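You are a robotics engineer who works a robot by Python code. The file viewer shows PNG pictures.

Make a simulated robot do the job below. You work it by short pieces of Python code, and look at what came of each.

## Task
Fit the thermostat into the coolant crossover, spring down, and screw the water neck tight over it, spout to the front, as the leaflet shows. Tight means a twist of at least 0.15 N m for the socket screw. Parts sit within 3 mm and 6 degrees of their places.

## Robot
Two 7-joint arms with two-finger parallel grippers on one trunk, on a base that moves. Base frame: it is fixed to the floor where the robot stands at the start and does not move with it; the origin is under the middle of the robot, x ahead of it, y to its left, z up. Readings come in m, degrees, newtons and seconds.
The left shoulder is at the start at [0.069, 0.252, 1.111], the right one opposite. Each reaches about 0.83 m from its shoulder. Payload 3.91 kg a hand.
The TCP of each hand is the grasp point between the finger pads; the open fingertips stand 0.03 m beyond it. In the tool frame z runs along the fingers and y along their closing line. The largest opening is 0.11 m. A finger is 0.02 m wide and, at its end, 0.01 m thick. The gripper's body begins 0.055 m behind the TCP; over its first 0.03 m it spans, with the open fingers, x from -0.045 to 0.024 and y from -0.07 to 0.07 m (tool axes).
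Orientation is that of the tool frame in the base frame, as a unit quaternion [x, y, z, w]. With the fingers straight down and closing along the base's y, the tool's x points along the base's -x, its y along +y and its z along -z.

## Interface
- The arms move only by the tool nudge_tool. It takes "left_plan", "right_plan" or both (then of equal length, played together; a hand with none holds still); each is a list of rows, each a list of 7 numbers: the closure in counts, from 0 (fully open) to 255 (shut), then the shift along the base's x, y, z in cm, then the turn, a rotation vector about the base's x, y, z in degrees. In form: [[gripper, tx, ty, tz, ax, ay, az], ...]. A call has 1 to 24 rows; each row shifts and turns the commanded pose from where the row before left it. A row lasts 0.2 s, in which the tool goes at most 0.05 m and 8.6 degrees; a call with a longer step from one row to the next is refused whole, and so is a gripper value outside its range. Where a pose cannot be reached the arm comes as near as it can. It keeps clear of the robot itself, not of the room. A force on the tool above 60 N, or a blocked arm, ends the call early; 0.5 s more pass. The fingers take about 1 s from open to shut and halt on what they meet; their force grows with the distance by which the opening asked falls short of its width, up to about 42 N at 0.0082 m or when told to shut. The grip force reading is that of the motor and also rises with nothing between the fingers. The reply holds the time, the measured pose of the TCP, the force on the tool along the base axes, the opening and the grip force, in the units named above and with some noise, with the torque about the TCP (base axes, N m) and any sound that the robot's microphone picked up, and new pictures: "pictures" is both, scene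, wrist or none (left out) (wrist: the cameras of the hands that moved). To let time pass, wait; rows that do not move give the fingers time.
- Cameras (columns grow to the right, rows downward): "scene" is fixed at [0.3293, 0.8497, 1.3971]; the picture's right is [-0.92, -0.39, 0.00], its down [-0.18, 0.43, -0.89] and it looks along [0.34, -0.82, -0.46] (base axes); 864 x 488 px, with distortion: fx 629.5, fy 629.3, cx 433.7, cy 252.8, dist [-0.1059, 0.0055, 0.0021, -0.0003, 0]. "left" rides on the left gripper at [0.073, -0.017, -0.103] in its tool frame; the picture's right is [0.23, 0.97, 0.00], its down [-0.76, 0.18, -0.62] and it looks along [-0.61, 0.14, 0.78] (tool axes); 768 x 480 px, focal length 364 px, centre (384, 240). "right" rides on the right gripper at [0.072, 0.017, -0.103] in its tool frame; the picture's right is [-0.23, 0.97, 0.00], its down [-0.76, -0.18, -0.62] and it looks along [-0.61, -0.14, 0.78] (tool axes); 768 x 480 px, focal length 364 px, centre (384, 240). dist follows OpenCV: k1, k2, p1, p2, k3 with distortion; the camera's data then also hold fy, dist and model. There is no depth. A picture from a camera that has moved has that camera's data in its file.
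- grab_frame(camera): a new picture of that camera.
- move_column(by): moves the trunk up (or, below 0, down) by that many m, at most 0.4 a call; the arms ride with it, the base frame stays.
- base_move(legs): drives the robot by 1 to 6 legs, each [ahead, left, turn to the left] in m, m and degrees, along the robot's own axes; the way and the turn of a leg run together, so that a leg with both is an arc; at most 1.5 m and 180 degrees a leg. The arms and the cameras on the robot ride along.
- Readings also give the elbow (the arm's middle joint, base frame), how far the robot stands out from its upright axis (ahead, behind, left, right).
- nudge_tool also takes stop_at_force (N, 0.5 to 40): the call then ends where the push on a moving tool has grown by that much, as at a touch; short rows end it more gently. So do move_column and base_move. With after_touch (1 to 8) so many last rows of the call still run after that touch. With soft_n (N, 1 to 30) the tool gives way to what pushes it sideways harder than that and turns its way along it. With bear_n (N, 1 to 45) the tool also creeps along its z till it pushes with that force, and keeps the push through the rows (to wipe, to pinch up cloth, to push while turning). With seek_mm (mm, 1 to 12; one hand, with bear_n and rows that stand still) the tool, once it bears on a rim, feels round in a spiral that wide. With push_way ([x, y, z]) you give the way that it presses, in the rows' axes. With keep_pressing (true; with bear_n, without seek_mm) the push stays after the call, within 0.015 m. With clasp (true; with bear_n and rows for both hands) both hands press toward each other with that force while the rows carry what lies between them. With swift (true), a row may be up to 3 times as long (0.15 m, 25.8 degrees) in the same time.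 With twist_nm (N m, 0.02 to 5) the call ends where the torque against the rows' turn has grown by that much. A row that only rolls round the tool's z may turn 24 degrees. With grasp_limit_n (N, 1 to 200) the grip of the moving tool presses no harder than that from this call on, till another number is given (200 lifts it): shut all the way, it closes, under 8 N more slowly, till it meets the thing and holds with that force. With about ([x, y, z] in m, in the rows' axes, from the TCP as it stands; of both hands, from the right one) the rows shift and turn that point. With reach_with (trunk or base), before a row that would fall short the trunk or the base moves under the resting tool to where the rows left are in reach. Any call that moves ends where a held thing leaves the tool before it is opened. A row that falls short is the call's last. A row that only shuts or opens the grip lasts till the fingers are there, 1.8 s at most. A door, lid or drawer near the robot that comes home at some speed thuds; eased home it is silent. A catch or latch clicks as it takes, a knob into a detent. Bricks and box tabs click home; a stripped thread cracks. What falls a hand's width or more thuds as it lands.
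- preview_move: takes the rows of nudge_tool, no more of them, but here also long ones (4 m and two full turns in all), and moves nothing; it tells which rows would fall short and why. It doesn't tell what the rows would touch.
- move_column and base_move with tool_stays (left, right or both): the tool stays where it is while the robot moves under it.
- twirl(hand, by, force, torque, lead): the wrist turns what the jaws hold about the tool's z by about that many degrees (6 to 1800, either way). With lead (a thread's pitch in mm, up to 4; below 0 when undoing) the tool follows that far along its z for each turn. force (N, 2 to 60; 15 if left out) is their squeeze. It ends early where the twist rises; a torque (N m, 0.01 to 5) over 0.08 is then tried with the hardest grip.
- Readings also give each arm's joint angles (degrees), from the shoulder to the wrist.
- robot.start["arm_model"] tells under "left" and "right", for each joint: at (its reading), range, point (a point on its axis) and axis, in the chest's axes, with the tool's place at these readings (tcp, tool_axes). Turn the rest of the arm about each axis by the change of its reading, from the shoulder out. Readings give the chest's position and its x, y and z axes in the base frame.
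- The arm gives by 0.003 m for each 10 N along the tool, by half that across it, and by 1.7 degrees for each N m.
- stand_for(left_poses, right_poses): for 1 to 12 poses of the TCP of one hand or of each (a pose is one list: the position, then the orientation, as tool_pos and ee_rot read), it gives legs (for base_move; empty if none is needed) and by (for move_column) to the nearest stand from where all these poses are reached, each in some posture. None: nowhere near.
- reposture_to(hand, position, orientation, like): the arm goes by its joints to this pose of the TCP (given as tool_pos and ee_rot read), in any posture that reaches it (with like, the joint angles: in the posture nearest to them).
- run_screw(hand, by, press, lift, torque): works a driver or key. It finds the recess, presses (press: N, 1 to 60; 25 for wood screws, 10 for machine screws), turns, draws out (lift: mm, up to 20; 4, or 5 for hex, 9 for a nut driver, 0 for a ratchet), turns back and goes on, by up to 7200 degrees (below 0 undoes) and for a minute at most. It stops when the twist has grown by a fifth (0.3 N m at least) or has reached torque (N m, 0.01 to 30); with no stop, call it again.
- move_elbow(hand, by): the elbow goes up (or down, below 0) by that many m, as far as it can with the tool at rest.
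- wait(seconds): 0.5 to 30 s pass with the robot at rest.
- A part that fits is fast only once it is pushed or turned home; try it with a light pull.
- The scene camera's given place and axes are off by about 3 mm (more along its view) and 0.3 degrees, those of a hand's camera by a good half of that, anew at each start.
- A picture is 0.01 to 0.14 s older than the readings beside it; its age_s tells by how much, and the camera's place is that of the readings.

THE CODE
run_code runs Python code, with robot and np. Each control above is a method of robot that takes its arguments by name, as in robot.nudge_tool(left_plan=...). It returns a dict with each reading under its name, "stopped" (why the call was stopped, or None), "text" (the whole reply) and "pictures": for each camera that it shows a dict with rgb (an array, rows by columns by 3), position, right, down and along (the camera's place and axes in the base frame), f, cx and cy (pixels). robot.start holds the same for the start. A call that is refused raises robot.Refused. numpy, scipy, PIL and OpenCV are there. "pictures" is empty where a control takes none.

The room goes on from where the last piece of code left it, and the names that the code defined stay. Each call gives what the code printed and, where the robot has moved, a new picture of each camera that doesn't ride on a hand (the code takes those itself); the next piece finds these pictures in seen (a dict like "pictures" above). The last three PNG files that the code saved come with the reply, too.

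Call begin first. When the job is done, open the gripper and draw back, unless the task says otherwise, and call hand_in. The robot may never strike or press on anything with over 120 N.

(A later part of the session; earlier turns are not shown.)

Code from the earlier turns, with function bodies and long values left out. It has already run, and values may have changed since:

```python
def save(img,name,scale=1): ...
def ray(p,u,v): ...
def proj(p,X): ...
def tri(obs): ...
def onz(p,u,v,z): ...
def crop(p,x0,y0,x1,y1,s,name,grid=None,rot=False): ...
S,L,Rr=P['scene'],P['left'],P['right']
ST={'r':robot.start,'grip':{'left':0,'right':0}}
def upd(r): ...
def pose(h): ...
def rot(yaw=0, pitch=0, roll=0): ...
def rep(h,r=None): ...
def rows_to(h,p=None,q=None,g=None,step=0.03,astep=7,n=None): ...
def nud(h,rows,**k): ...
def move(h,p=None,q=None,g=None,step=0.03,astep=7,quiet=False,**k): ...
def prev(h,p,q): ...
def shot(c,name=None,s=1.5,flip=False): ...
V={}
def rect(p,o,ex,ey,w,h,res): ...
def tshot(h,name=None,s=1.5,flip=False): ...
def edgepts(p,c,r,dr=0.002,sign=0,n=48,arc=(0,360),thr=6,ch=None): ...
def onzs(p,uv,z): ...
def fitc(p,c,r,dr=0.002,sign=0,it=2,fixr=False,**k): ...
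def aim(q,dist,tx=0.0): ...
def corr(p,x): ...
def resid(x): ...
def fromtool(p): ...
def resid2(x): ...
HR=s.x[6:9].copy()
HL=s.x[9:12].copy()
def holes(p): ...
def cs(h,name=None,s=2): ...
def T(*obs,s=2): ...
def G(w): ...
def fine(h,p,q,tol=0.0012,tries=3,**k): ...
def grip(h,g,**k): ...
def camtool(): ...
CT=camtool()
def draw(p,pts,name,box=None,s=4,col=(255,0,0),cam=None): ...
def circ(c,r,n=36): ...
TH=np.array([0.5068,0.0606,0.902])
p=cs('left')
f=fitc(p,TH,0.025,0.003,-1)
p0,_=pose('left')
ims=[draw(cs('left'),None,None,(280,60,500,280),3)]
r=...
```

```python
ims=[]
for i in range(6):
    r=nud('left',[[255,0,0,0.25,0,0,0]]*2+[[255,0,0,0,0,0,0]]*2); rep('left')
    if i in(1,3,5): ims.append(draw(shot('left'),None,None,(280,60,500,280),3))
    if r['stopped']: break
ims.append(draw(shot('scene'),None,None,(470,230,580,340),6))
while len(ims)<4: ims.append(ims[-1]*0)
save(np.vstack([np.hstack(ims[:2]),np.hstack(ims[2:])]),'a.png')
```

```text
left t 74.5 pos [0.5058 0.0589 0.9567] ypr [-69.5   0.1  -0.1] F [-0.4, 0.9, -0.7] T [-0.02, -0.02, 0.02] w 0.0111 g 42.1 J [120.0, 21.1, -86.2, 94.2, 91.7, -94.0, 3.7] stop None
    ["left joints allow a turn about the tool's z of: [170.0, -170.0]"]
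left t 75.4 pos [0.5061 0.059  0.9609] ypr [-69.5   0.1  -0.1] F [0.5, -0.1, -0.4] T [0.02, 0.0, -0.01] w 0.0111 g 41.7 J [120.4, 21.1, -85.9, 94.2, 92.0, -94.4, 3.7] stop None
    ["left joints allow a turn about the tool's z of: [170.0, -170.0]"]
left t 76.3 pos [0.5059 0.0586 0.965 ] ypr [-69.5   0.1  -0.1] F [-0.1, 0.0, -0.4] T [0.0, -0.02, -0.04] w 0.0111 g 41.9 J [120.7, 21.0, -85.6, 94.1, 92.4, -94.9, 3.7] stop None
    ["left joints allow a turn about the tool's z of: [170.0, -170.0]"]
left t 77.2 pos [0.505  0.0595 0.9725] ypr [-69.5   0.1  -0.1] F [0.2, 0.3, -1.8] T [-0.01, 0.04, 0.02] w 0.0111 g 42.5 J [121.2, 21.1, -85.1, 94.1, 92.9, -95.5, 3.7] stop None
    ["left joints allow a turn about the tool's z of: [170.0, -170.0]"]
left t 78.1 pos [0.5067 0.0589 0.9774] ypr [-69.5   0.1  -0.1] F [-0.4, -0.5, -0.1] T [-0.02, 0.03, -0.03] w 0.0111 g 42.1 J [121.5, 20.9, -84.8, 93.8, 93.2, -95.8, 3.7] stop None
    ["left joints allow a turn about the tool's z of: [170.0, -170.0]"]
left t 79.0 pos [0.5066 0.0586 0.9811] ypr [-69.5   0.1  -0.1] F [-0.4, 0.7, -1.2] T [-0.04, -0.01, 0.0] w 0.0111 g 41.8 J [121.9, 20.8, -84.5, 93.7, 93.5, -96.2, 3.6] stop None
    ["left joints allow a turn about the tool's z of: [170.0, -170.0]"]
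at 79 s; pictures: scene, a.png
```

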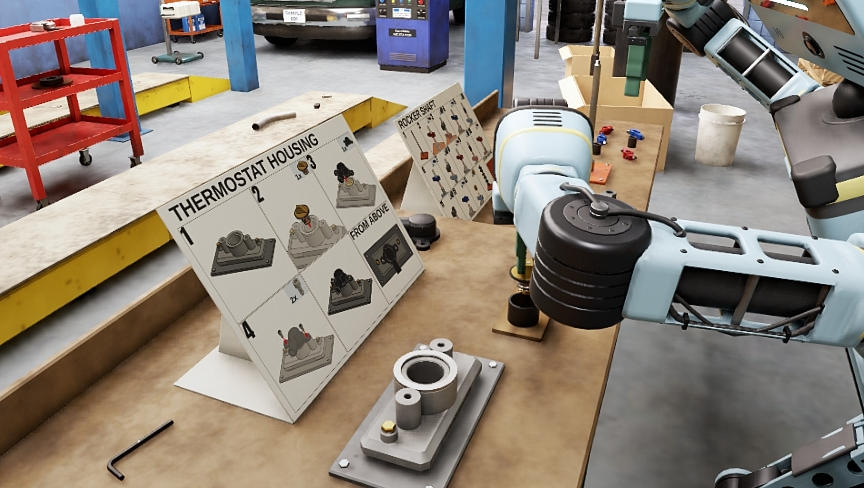

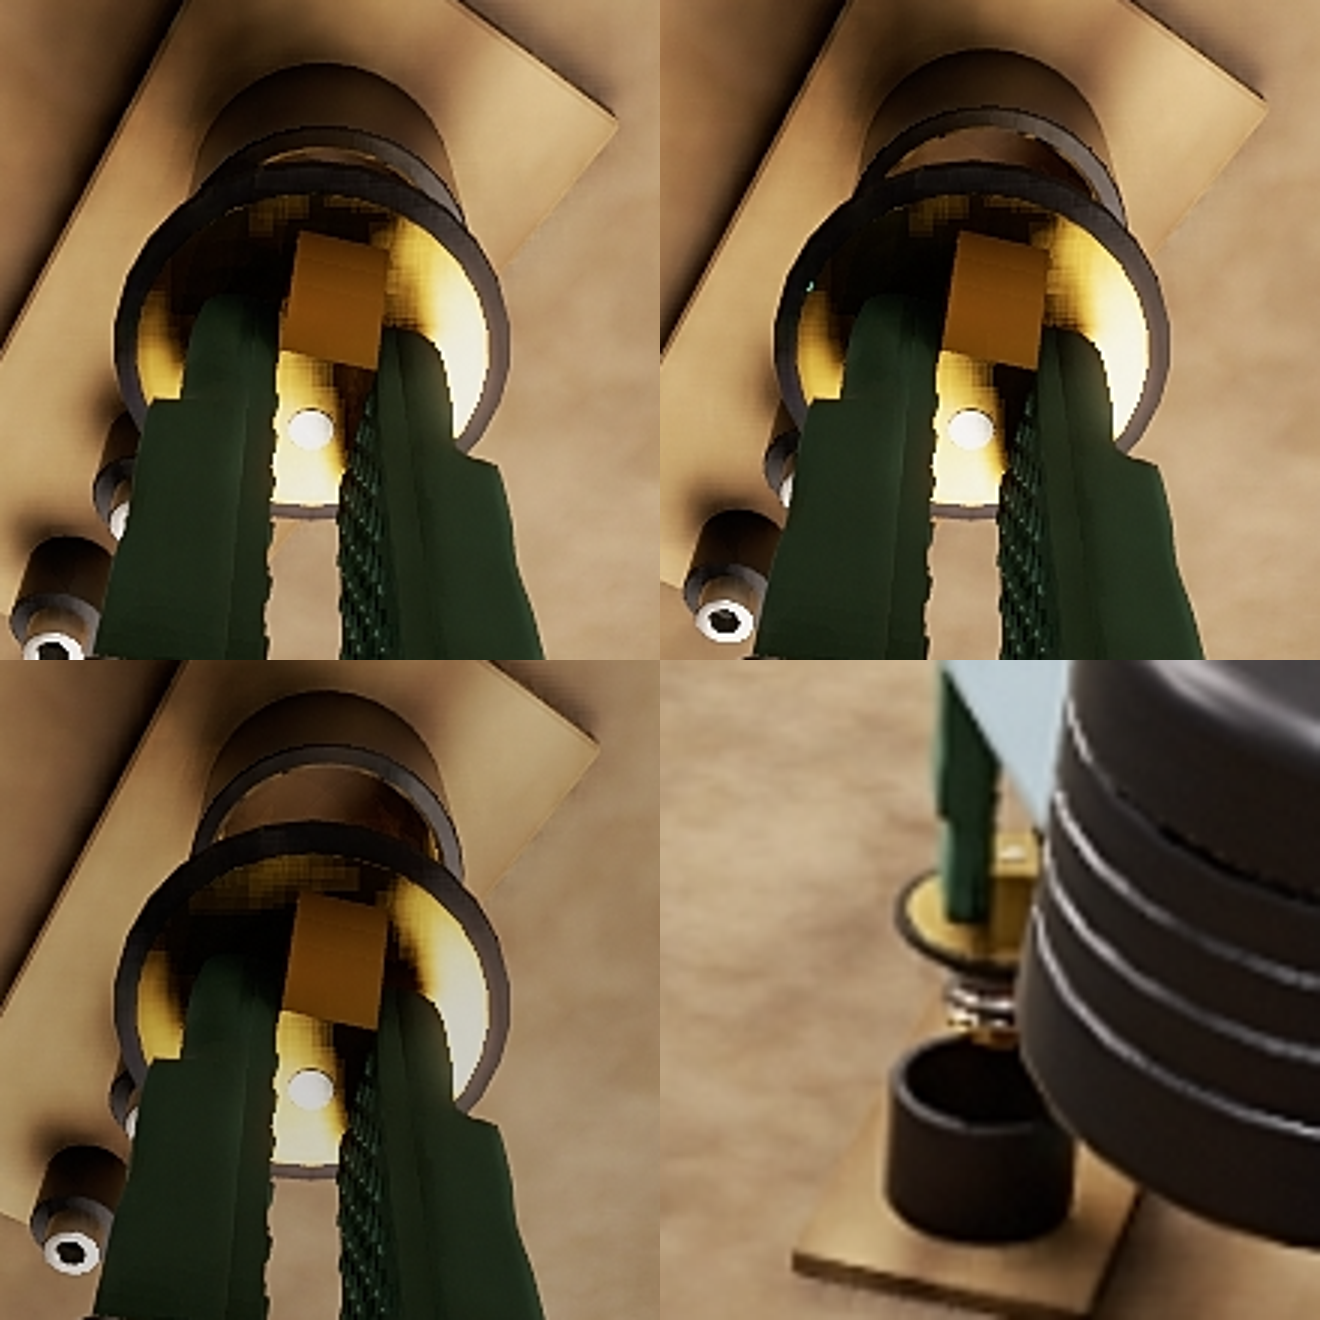

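```python
p0,q0=pose('left')
r=move('left',[p0[0],p0[1],1.025],None,step=0.01)
CB=(HR+HL)/2
if not r['stopped']:
    r=move('left',[CB[0],CB[1],1.025],rot(-89),step=0.015)
    p=cs('left'); draw(p,circ(CB,0.0294),'a.png',(240,20,540,320),3)
    f=fitc(p,CB,0.0294,0.002,0,arc=(0,180)); print(f[0],f[1],len(f[2]))
    pt=dict(CT); pt['rgb']=p['rgb']
    for z in(0.031,0.033):
        f=fitc(pt,[0,0,z],0.025,0.003,-1); print('flange in tool',f[0],f[1],len(f[2]))
```

```text
left t 80.5 pos [0.5093 0.058  1.0261] ypr [-69.5   0.1  -0.1] F [-1.1, 0.5, -0.3] T [0.02, 0.01, 0.0] w 0.0111 g 42.2 J [125.8, 20.0, -82.5, 91.0, 97.2, -99.7, 2.6] stop None
    ["left joints allow a turn about the tool's z of: [170.0, -170.0]"]
left t 84.2 pos [0.561  0.3063 1.0241] ypr [-88.5   0.1  -0.1] F [0.7, -0.3, -0.7] T [0.0, -0.04, 0.01] w 0.0111 g 42.0 J [123.9, 47.5, -80.8, 87.3, 93.1, -103.2, -48.1] stop None
    ["left joints allow a turn about the tool's z of: [120.0, -220.0]"]
[0.5632 0.308  0.9341] 0.029331821618473957 40
flange in tool [0.0022 0.0001 0.031 ] 0.024471550523120007 35
flange in tool [0.0011 0.0003 0.033 ] 0.02483873197439689 35
at 85 s; pictures: scene, a.png
```

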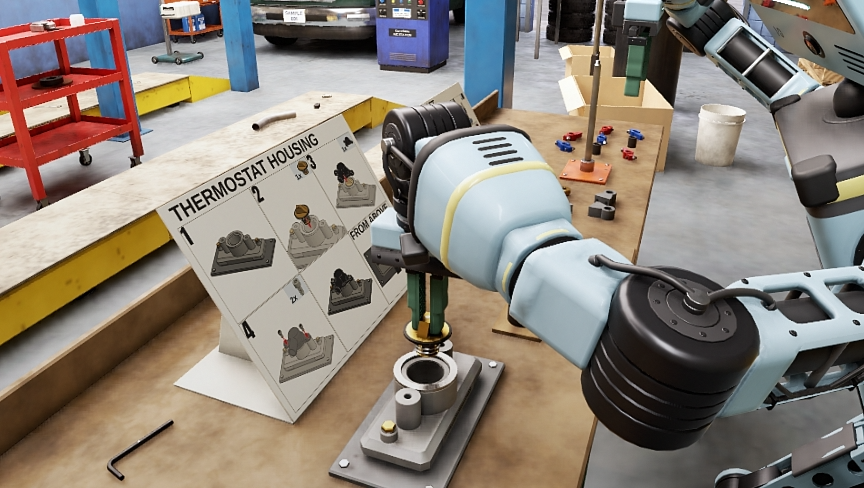

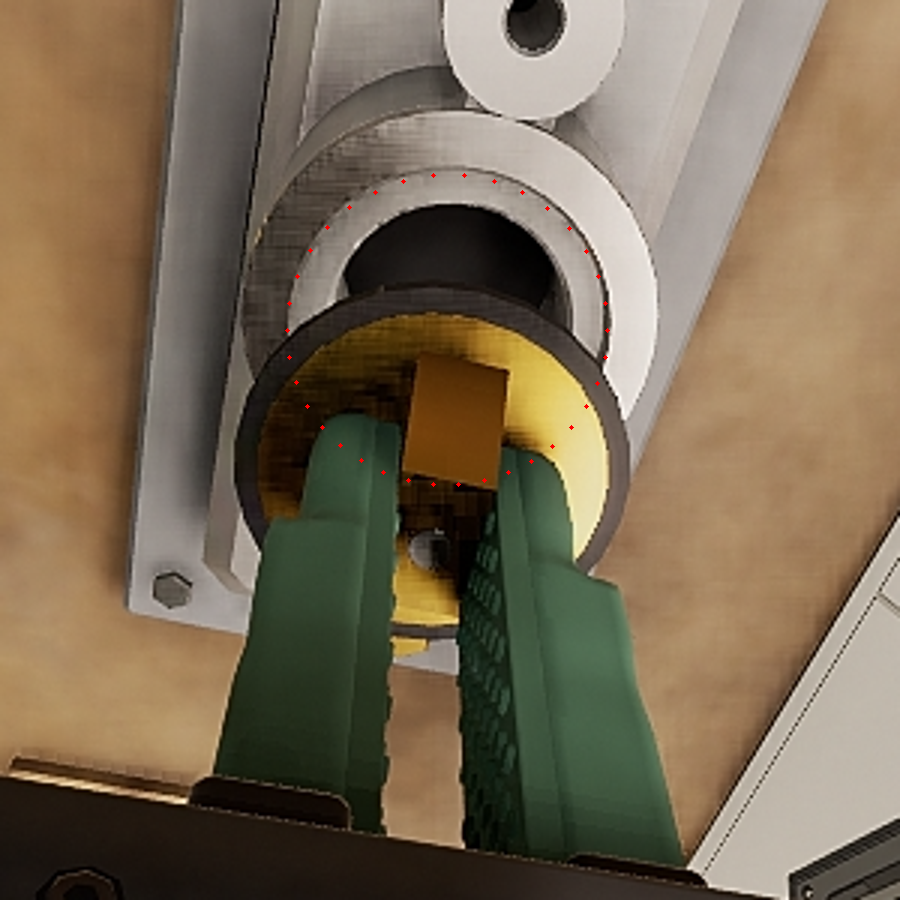

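```python
MCT=np.stack([CT['right'],CT['down'],CT['along']],1)
def t2w(p,X):
    M=np.stack([p['right'],p['down'],p['along']],1)
    return p['position']+(np.array(X)-CT['position'])@MCT@M.T
def w2t(p,X):
    M=np.stack([p['right'],p['down'],p['along']],1)
    return CT['position']+(np.array(X)-p['position'])@M@MCT.T
FL=np.array([0.001,0.0003,0.0333])
fine('left',[CB[0],CB[1]-0.0005,1.005],rot(-89))
r=move('left',[CB[0],CB[1]-0.0005,0.980],rot(-89),step=0.004,stop_at_force=4)
def chk():
    p=cs('left')
    f=fitc(p,CB,0.0381,0.003,0,arc=(-30,210),fixr=True); h=fitc(p,HL,0.0046,0.003,1)
    fl=t2w(p,FL); print('outer',f[0],len(f[2]),'hole->',h[0]-HL+CB,'flange',fl,'tcp',t2w(p,[0,0,0]))
    draw(p,np.r_[circ(f[0],0.0381),circ([fl[0],fl[1],CB[2]],0.028)],'a.png',(240,20,540,320),3)
    return f[0],fl
c,fl=chk()
```

```text
left t 86.7 pos [0.5641 0.3063 1.0031] ypr [-89.  -0.   0.] F [-0.4, -0.4, -0.9] T [-0.02, -0.02, -0.01] w 0.0111 g 42.3 J [121.8, 47.5, -81.2, 87.4, 91.6, -101.2, -48.7] stop None
    ["left joints allow a turn about the tool's z of: [120.0, -220.0]"]
left t 88.4 pos [0.5632 0.3069 0.9799] ypr [-89.  -0.   0.] F [0.3, 0.5, -1.7] T [0.02, 0.01, -0.01] w 0.0111 g 42.0 J [120.1, 48.2, -83.0, 88.4, 90.8, -98.2, -48.7] stop None
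    ["left joints allow a turn about the tool's z of: [120.0, -220.0]"]
outer [0.5621 0.307  0.9341] 37 hole-> [0.5624 0.3073 0.9341] flange [0.5611 0.3075 0.9478] tcp [0.5608 0.3065 0.9811]
at 89 s; pictures: scene, a.png
```

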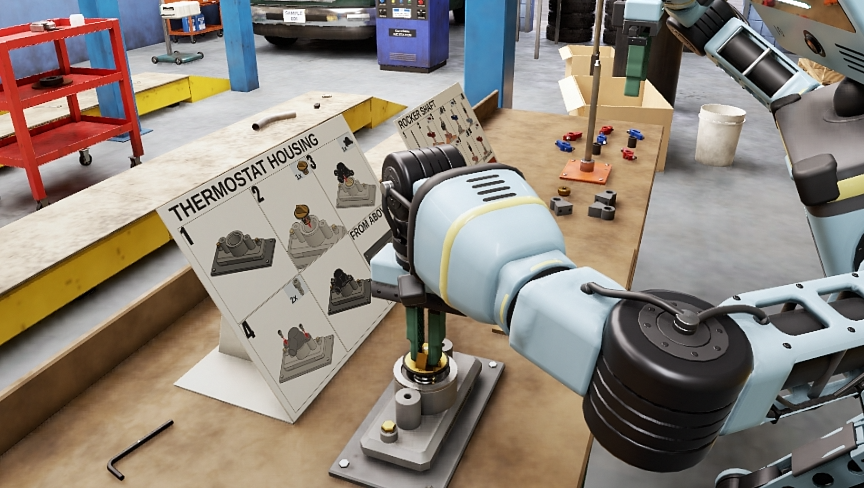

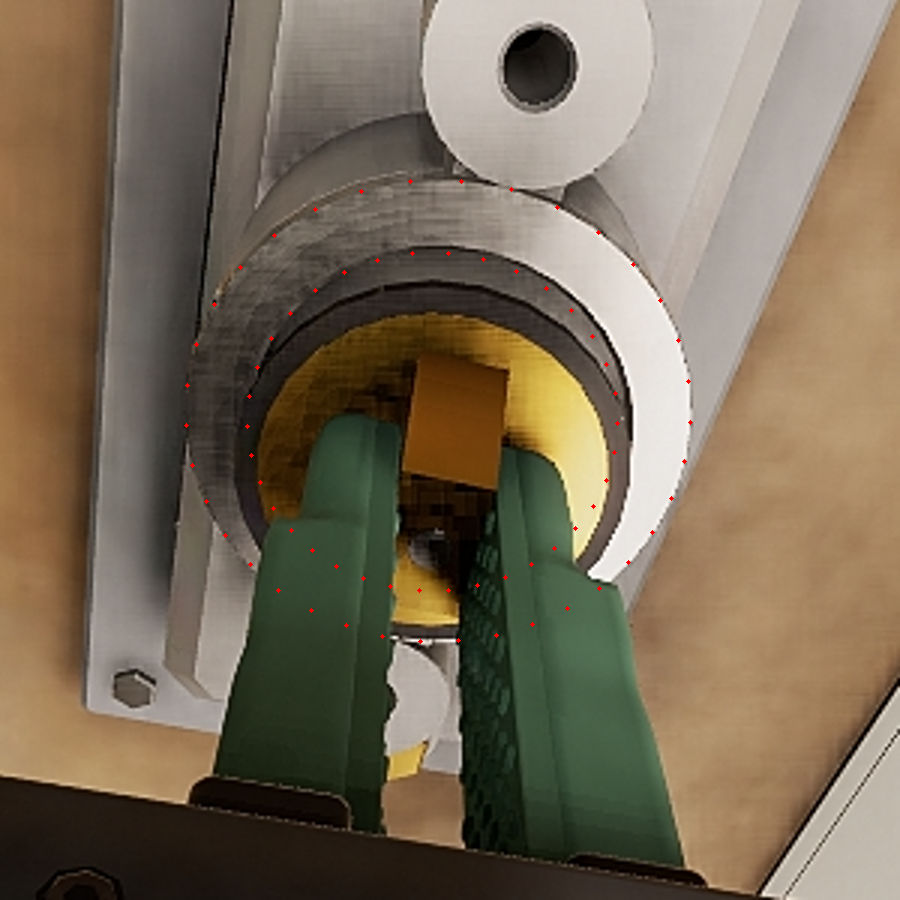

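```python
def down(h,dz,dxy=(0,0),f=4,step=0.002,**k):
    g=ST['grip'][h]; n=int(np.ceil(abs(dz)/step)); rows=[[g,0,0,-dz/n*100,0,0,0] for i in range(n)]
    m=min(2,n)
    for i in range(m): rows[i][1]=dxy[0]*100/m; rows[i][2]=dxy[1]*100/m
    r=nud(h,rows,stop_at_force=f,**k); rep(h); return r
down('left',0.006,(c-fl)[:2]); c,fl=chk()
down('left',0.014,(c-fl)[:2]*0.7,f=4); c,fl=chk()
```

```text
left t 89.9 pos [0.563  0.3067 0.9734] ypr [-89.  -0.   0.] F [-0.1, -0.1, 0.0] T [-0.03, 0.01, -0.01] w 0.0111 g 42.0 J [119.4, 48.2, -83.1, 88.5, 90.4, -97.6, -48.6] stop None
    ["left joints allow a turn about the tool's z of: [120.0, -220.0]"]
outer [0.5634 0.3065 0.9341] 33 hole-> [0.5637 0.3067 0.9341] flange [0.5625 0.3066 0.9414] tcp [0.5623 0.3056 0.9747]
left t 92.3 pos [0.5646 0.3052 0.9654] ypr [-89.  -0.   0.] F [0.4, -0.2, 0.5] T [-0.01, 0.02, -0.01] w 0.0111 g 42.0 J [118.5, 48.3, -83.1, 88.7, 89.8, -96.9, -48.6] stop stopped in row 7 (left hand): the force on the tool changed by as much as was asked; the commanded pose now lies on the row's line, as far along as the tool got
    ["left joints allow a turn about the tool's z of: [120.0, -220.0]", "stopped in row 7 (left hand): the force on the tool changed by as much as was asked; the commanded pose now lies on the row's line, as far along as the tool got"]
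outer [0.563  0.3075 0.9341] 36 hole-> [0.5634 0.3078 0.9341] flange [0.5622 0.3068 0.9331] tcp [0.562  0.3058 0.9664]
at 93 s; pictures: scene, a.png
```

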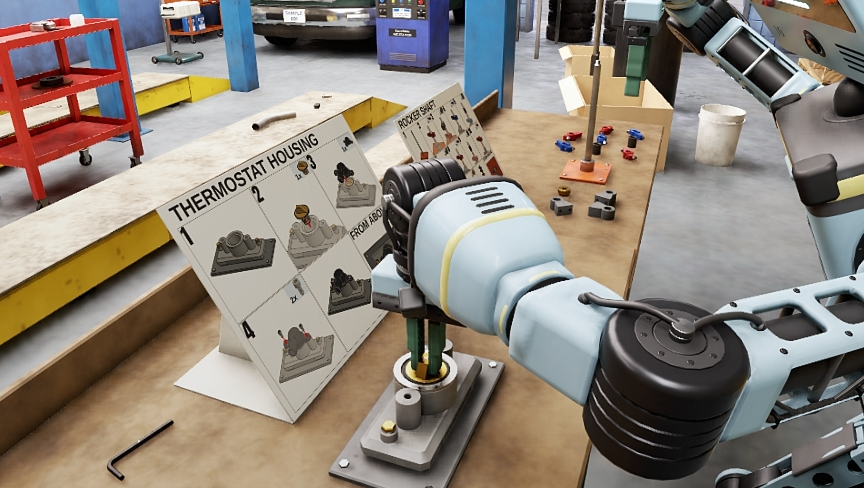

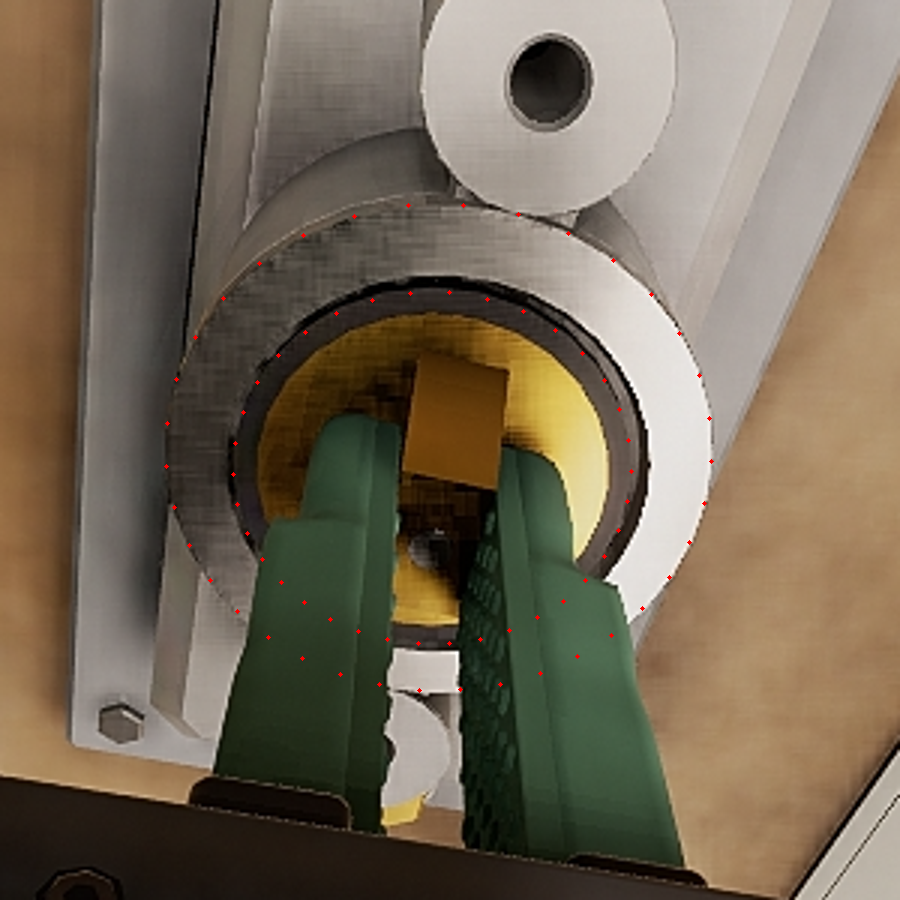

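```python
r=nud('left',[[255,0,0,0,0,0,0]]*6,bear_n=8); rep('left')
grip('left',G(0.026))
p0,q0=pose('left'); move('left',p0+[0,0,0.04],None,step=0.008)
p=cs('left'); V['th_in']=p
f=fitc(p,CB,0.0381,0.003,0,fixr=True); print('outer',f[0],len(f[2]))
f=fitc(p,CB,0.025,0.003,-1); print('flange',f[0],f[1],len(f[2]))
draw(p,None,'a.png',(240,20,540,320),3)
crop(shot('scene'),370,310,490,430,8,'b.png')
```

```text
left t 94.2 pos [0.5646 0.3053 0.9653] ypr [-89.    0.1  -0.1] F [1.6, 0.2, 7.2] T [-0.05, 0.15, -0.06] w 0.0111 g 41.9 J [118.4, 48.2, -83.0, 88.5, 89.9, -96.9, -48.7] stop None
    ["left joints allow a turn about the tool's z of: [120.0, -220.0]"]
left t 95.2 pos [0.5645 0.3053 0.9654] ypr [-89.   -0.1  -0.1] F [-0.6, -0.1, 0.8] T [-0.02, -0.01, 0.02] w 0.0259 g 0.0 J [118.4, 48.3, -82.9, 88.7, 89.8, -97.0, -48.6] stop None
    ["left joints allow a turn about the tool's z of: [120.0, -220.0]"]
left t 96.7 pos [0.5632 0.3052 1.0038] ypr [-89.  -0.   0.] F [-0.5, 0.5, -0.3] T [0.02, 0.02, 0.0] w 0.0259 g 0.0 J [121.3, 47.5, -81.0, 87.4, 91.4, -101.1, -48.8] stop None
    ["left joints allow a turn about the tool's z of: [120.0, -220.0]"]
outer [0.5626 0.3062 0.9341] 37
flange [0.5618 0.3062 0.9341] 0.024484727505078015 41
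at 97 s; pictures: scene, a.png, b.png
```

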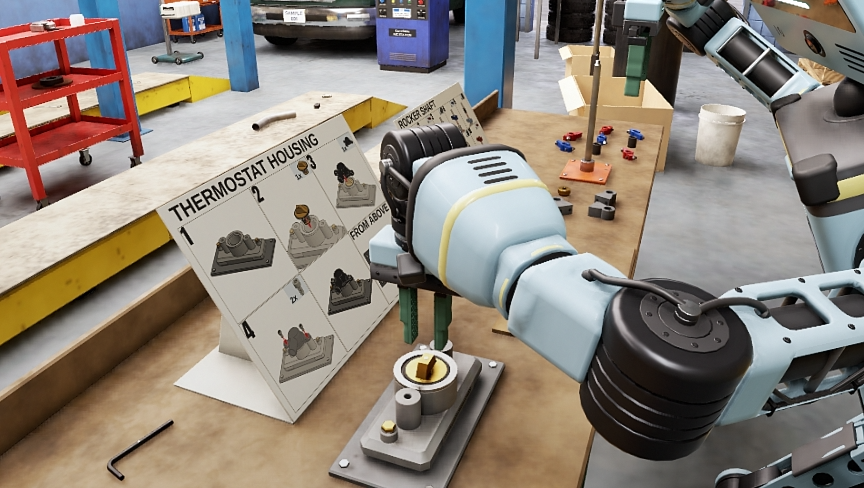

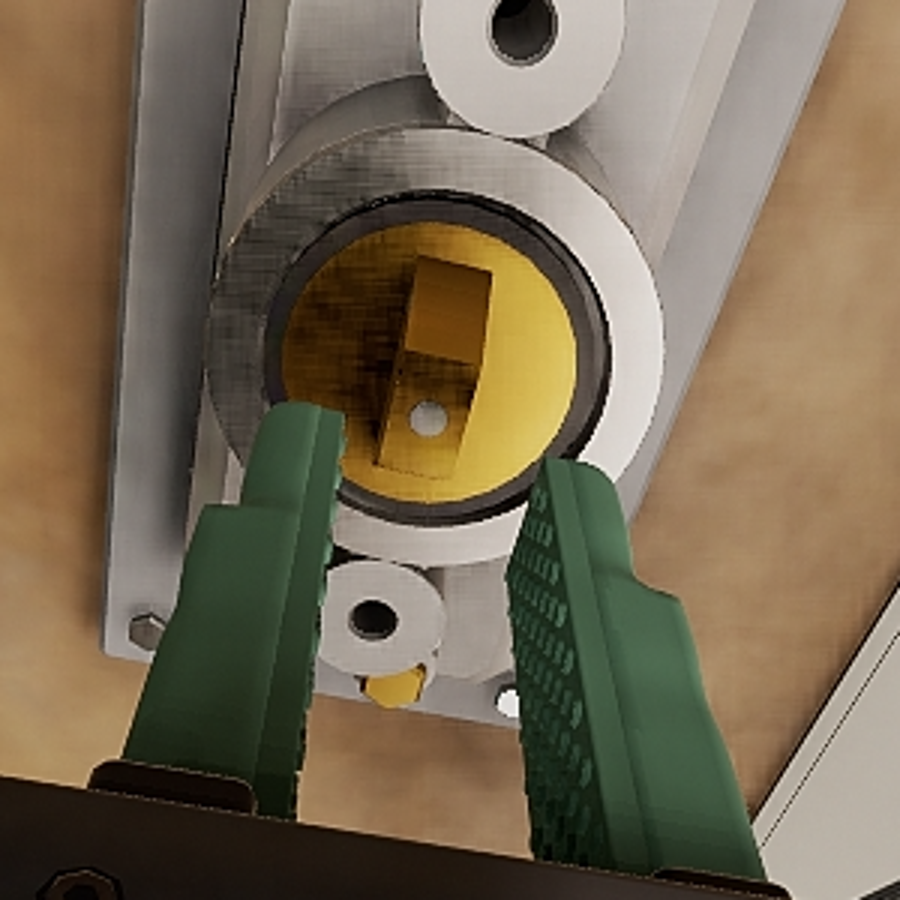

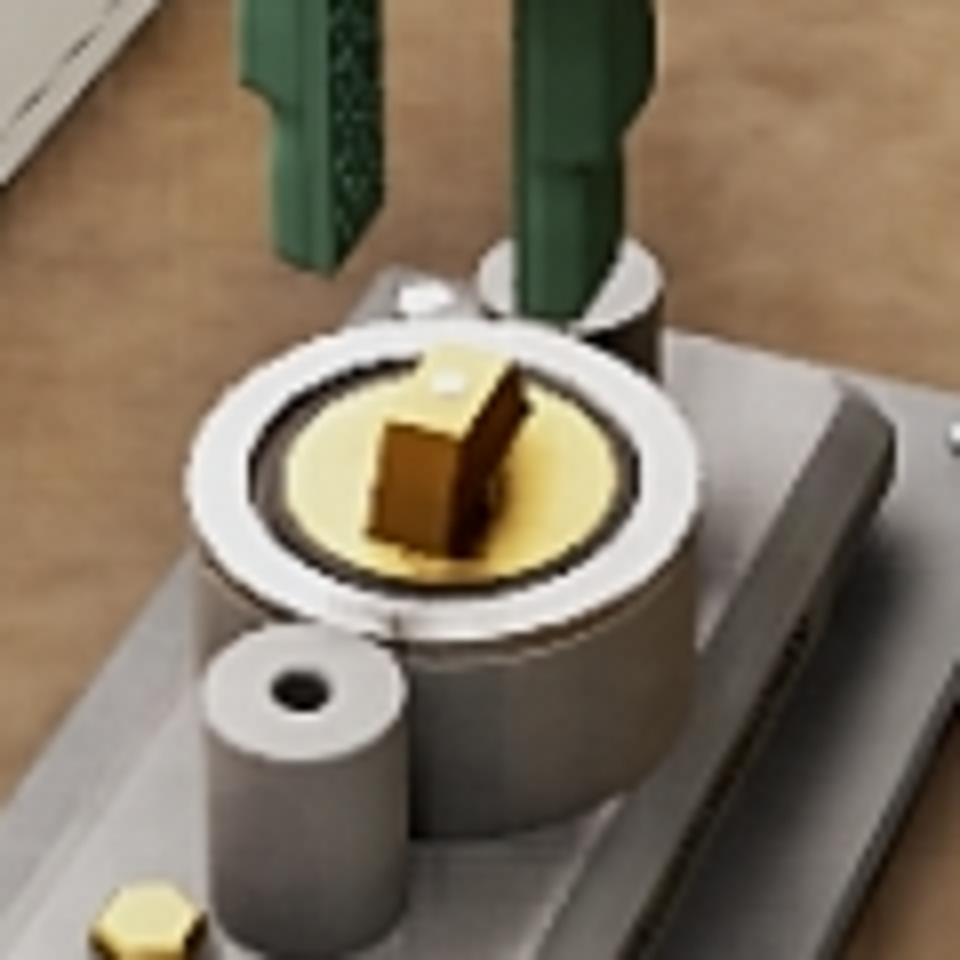

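```python
move('left',[0.55,0.28,1.10],rot(-30),g=0)
e1=onz(Rr,679/1.5,386/1.5,0.87);e2=onz(Rr,601/1.5,428/1.5,0.87);print(e1,e2,np.linalg.norm(e1-e2))
print('shaft',tri([(S,1175/2,325/2),(Rr,3/1.5,355/1.5)]))
NK=(e1+e2)/2
def P7(p,q): return list(map(float,p))+list(map(float,q.as_quat()))
for yaw in(0,-90,90,180):
    print(yaw,robot.stand_for(left_poses=[P7([NK[0],NK[1],0.91],rot(yaw)),P7([NK[0],NK[1],1.02],rot(yaw))]))
print(robot.stand_for(right_poses=[P7([NK[0],NK[1],0.91],rot(0)),P7([NK[0],NK[1],1.02],rot(0)),P7([CB[0],CB[1],0.98],rot(180))]))
print(ST['r']['stands out'])
```

```text
left t 99.4 pos [0.5496 0.2812 1.0987] ypr [-29.4   0.1   0.1] F [-0.4, -0.2, 0.7] T [-0.01, 0.01, -0.02] w 0.1099 g 0.1 J [136.7, 43.9, -87.5, 85.2, 102.1, -106.0, 13.8] stop None
    ["left joints allow a turn about the tool's z of: [180.0, -160.0]"]
[ 0.7427 -0.108   0.87  ] [ 0.7874 -0.2042  0.87  ] 0.10604406450907773
shaft (array([ 0.579 , -0.9103,  0.7911]), [[0.8, 0.6], [0.6, 1.6]])
0 {'stopped': None, 'text': 'legs: [[0.075, 0.0, 0.0], [0.0, 0.0, -60.0]]\nby: 0.0', 'legs': [[0.075, 0.0, 0.0], [0.0, 0.0, -60.0]], 'by': 0.0, 'pictures': {}}
-90 {'stopped': None, 'text': 'legs: [[0.075, 0.0, 0.0], [0.0, 0.0, -60.0]]\nby: 0.0', 'legs': [[0.075, 0.0, 0.0], [0.0, 0.0, -60.0]], 'by': 0.0, 'pictures': {}}
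90 {'stopped': None, 'text': 'legs: [[0.075, 0.0, 0.0], [0.0, 0.0, -60.0]]\nby: 0.0', 'legs': [[0.075, 0.0, 0.0], [0.0, 0.0, -60.0]], 'by': 0.0, 'pictures': {}}
180 {'stopped': None, 'text': 'legs: [[0.075, 0.0, 0.0], [0.0, 0.0, -60.0]]\nby: 0.0', 'legs': [[0.075, 0.0, 0.0], [0.0, 0.0, -60.0]], 'by': 0.0, 'pictures': {}}
{'stopped': None, 'text': 'legs: [[0.225, 0.15, 0.0]]\nby: 0.0', 'legs': [[0.225, 0.15, 0.0]], 'by': 0.0, 'pictures': {}}
[0.601, 0.298, 0.53, 0.481]
at 99 s; pictures: scene
```

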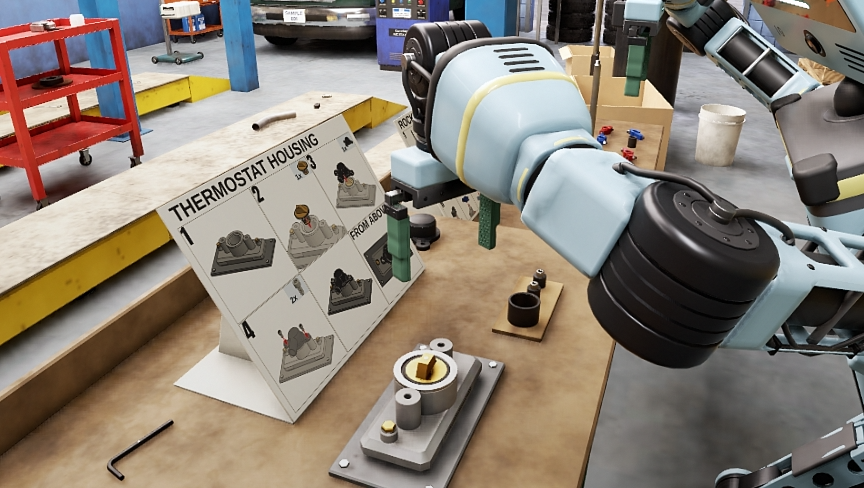

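```python
prev('right',[0.30,-0.22,1.2],rot(0,-22))
move('right',[0.30,-0.22,1.2],rot(0,-22))
p=shot('right','a.png',1.5,True); V['floor']=p
for u,v in((865,95),(1130,220),(370,2),(305,22)): print(onz(L,u/1.5,v/1.5,0.03))
```

```text
every row is in reach
right t 100.9 pos [ 0.2991 -0.2218  1.1998] ypr [ -0.1 -21.8  -0.1] F [0.3, 0.2, -0.3] T [-0.02, -0.03, 0.01] w 0.11 g 0.2 J [152.0, 49.2, -80.8, 114.0, -31.0, 115.3, -97.5] stop None
    ["right joints allow a turn about the tool's z of: [280.0, -70.0]"]
[0.4031 0.8066 0.03  ]
[0.5116 1.6151 0.03  ]
[ 0.4746 -0.2477  0.03  ]
[ 0.5398 -0.3764  0.03  ]
at 101 s; pictures: scene, a.png
```

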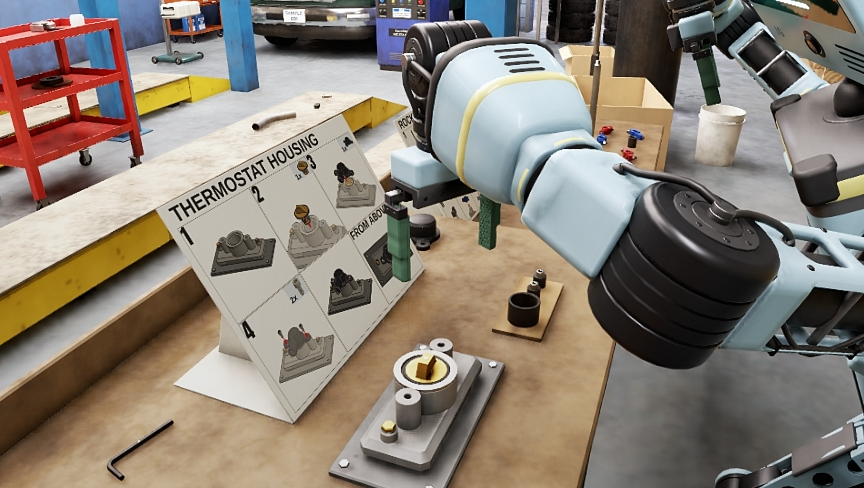

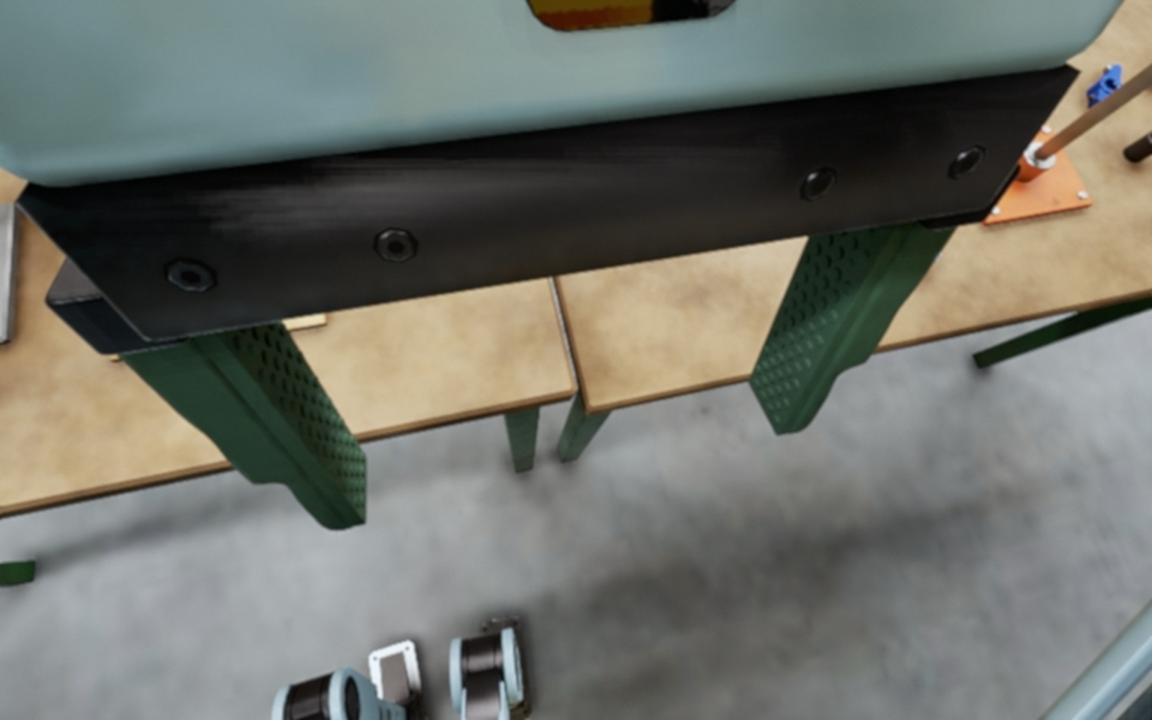

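```python
move('left',[0.50,0.28,1.12],rot(0),g=0)
r=upd(robot.base_move(legs=[[0.10,0,0],[0,0,-50]])); rep('left'); print(r['robot x, y, heading'],r['stands out'],r['left_elbow'],r['chest position'])
prev('left',[0.765,-0.156,1.0],rot(25)); prev('left',[0.765,-0.156,0.90],rot(25))
```

```text
left t 102.3 pos [0.499  0.2792 1.121 ] ypr [ 0.   0.3 -0.2] F [-0.2, 0.3, 0.1] T [-0.02, -0.04, -0.02] w 0.1099 g 0.0 J [141.6, 48.9, -87.8, 95.7, 107.4, -107.3, 49.7] stop None
    ["left joints allow a turn about the tool's z of: [220.0, -120.0]"]
left t 105.5 pos [ 0.6348 -0.2064  1.1193] ypr [-50.6   0.2  -0.1] F [0.3, -0.7, 0.3] T [0.01, 0.0, -0.02] w 0.1099 g 0.1 J [141.6, 48.8, -87.8, 95.6, 107.4, -107.4, 49.6] stop None
[0.1001, 0.0047, -50.2] [0.552, 0.298, 0.552, 0.553] [0.6551, 0.0862, 1.2091] [0.1325, -0.0386, 1.1235]
every row is in reach
every row is in reach
at 106 s; pictures: scene
```

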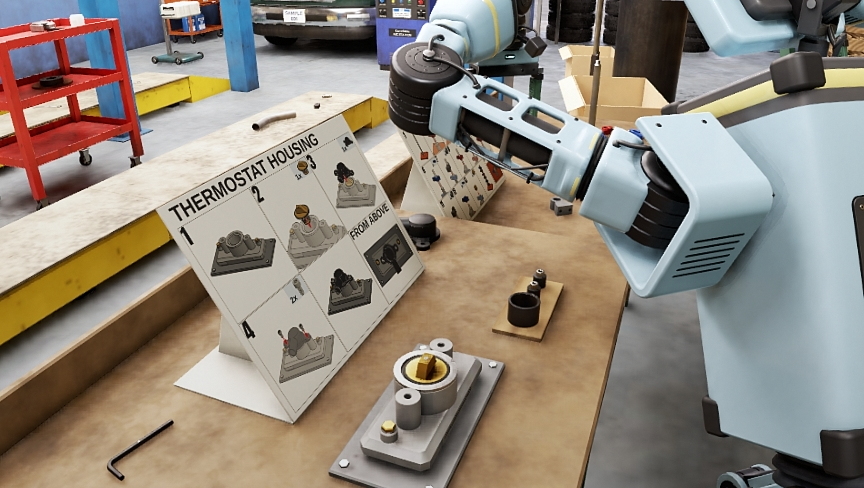

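```python
def clr():
    e=np.array(ST['r']['left_elbow']); print('elbow',e,'to leaflet plane',round((e-[0.712,0,0.862])@[-0.866,0,0.5],3))
move('left',[0.665,-0.19,1.10],rot(-30)); clr()
if np.linalg.norm(pose('left')[0]-[0.665,-0.19,1.10])<0.01:
    move('left',[0.755,-0.16,1.03],rot(25),step=0.02); clr()
    V['n0']=cs('left','a.png')
```

```text
left t 106.9 pos [ 0.6656 -0.189   1.1044] ypr [-29.7   0.3  -0.2] F [-0.2, -0.5, 0.3] T [0.01, -0.01, 0.01] w 0.1099 g 0.0 J [140.4, 52.6, -89.2, 95.0, 105.0, -106.5, 65.1] stop None
    ["left joints allow a turn about the tool's z of: [230.0, -110.0]"]
elbow [0.6635 0.1063 1.1976] to leaflet plane 0.21
left t 108.9 pos [ 0.7539 -0.1606  1.0282] ypr [25.  -0.3  0.3] F [0.8, -0.8, 0.3] T [0.02, -0.03, 0.02] w 0.1099 g 0.0 J [136.5, 58.0, -97.1, 86.4, 99.3, -98.7, 103.7] stop None
    ["left joints allow a turn about the tool's z of: [270.0, -70.0]"]
elbow [0.6638 0.129  1.1678] to leaflet plane 0.195
at 109 s; pictures: scene, a.png
```

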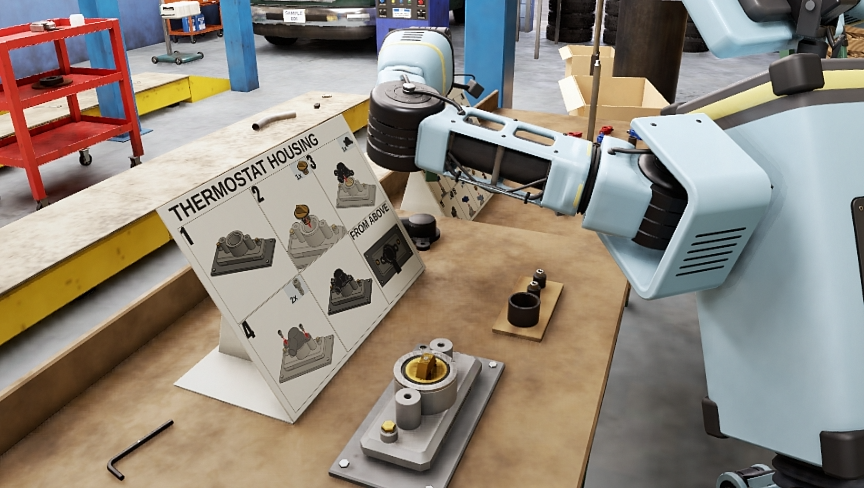

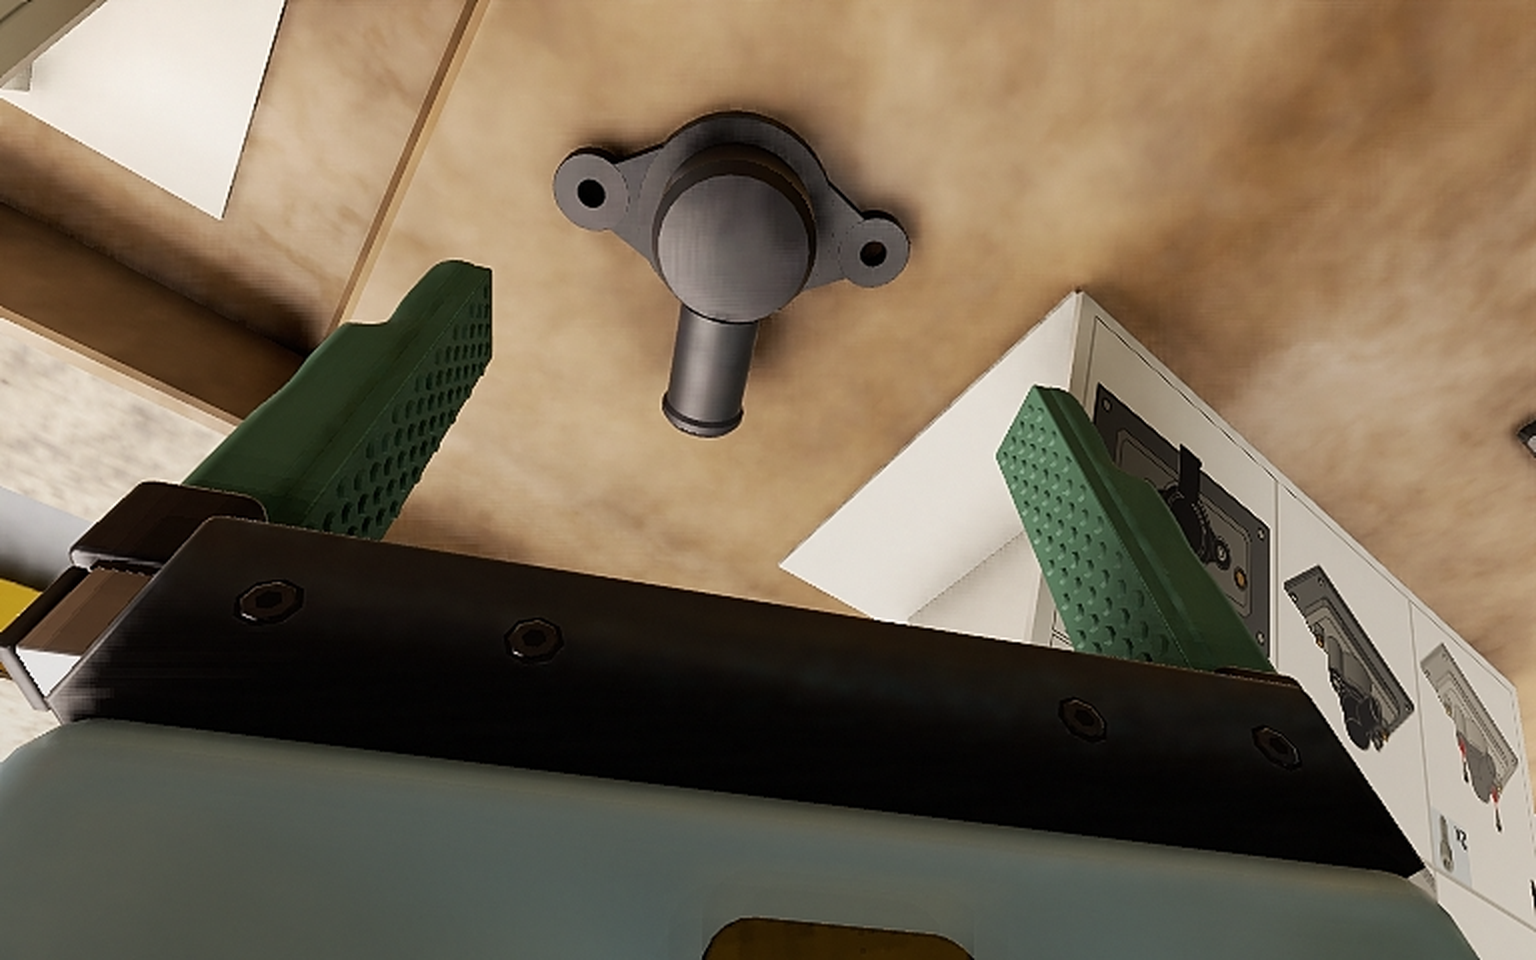

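```python
move('left',[0.764,-0.160,0.97],rot(25),step=0.015); clr()
V['n1']=cs('left')
move('left',[0.764,-0.160,0.97],rot(-55),step=0.015); clr()
V['n2']=cs('left')
save(np.hstack([draw(V['n1'],None,None,(240,0,520,320),3),draw(V['n2'],None,None,(240,0,520,320),3)]),'a.png')
```

```text
left t 110.6 pos [ 0.7632 -0.1602  0.9665] ypr [24.8  0.1 -0.1] F [0.1, -1.1, -0.1] T [-0.05, -0.01, 0.01] w 0.1099 g 0.2 J [129.7, 59.3, -97.9, 87.2, 95.3, -91.7, 102.6] stop None
    ["left joints allow a turn about the tool's z of: [270.0, -70.0]"]
elbow [0.668  0.1324 1.147 ] to leaflet plane 0.181
left t 113.9 pos [ 0.7683 -0.1601  0.9719] ypr [-54.9  -0.   -0.2] F [0.6, -0.1, 1.1] T [-0.02, -0.01, 0.05] w 0.1099 g 0.1 J [129.0, 59.1, -97.0, 85.9, 95.4, -92.2, 22.0] stop None
    ["left joints allow a turn about the tool's z of: [190.0, -150.0]"]
elbow [0.6696 0.1295 1.1462] to leaflet plane 0.179
at 114 s; pictures: scene, a.png
```

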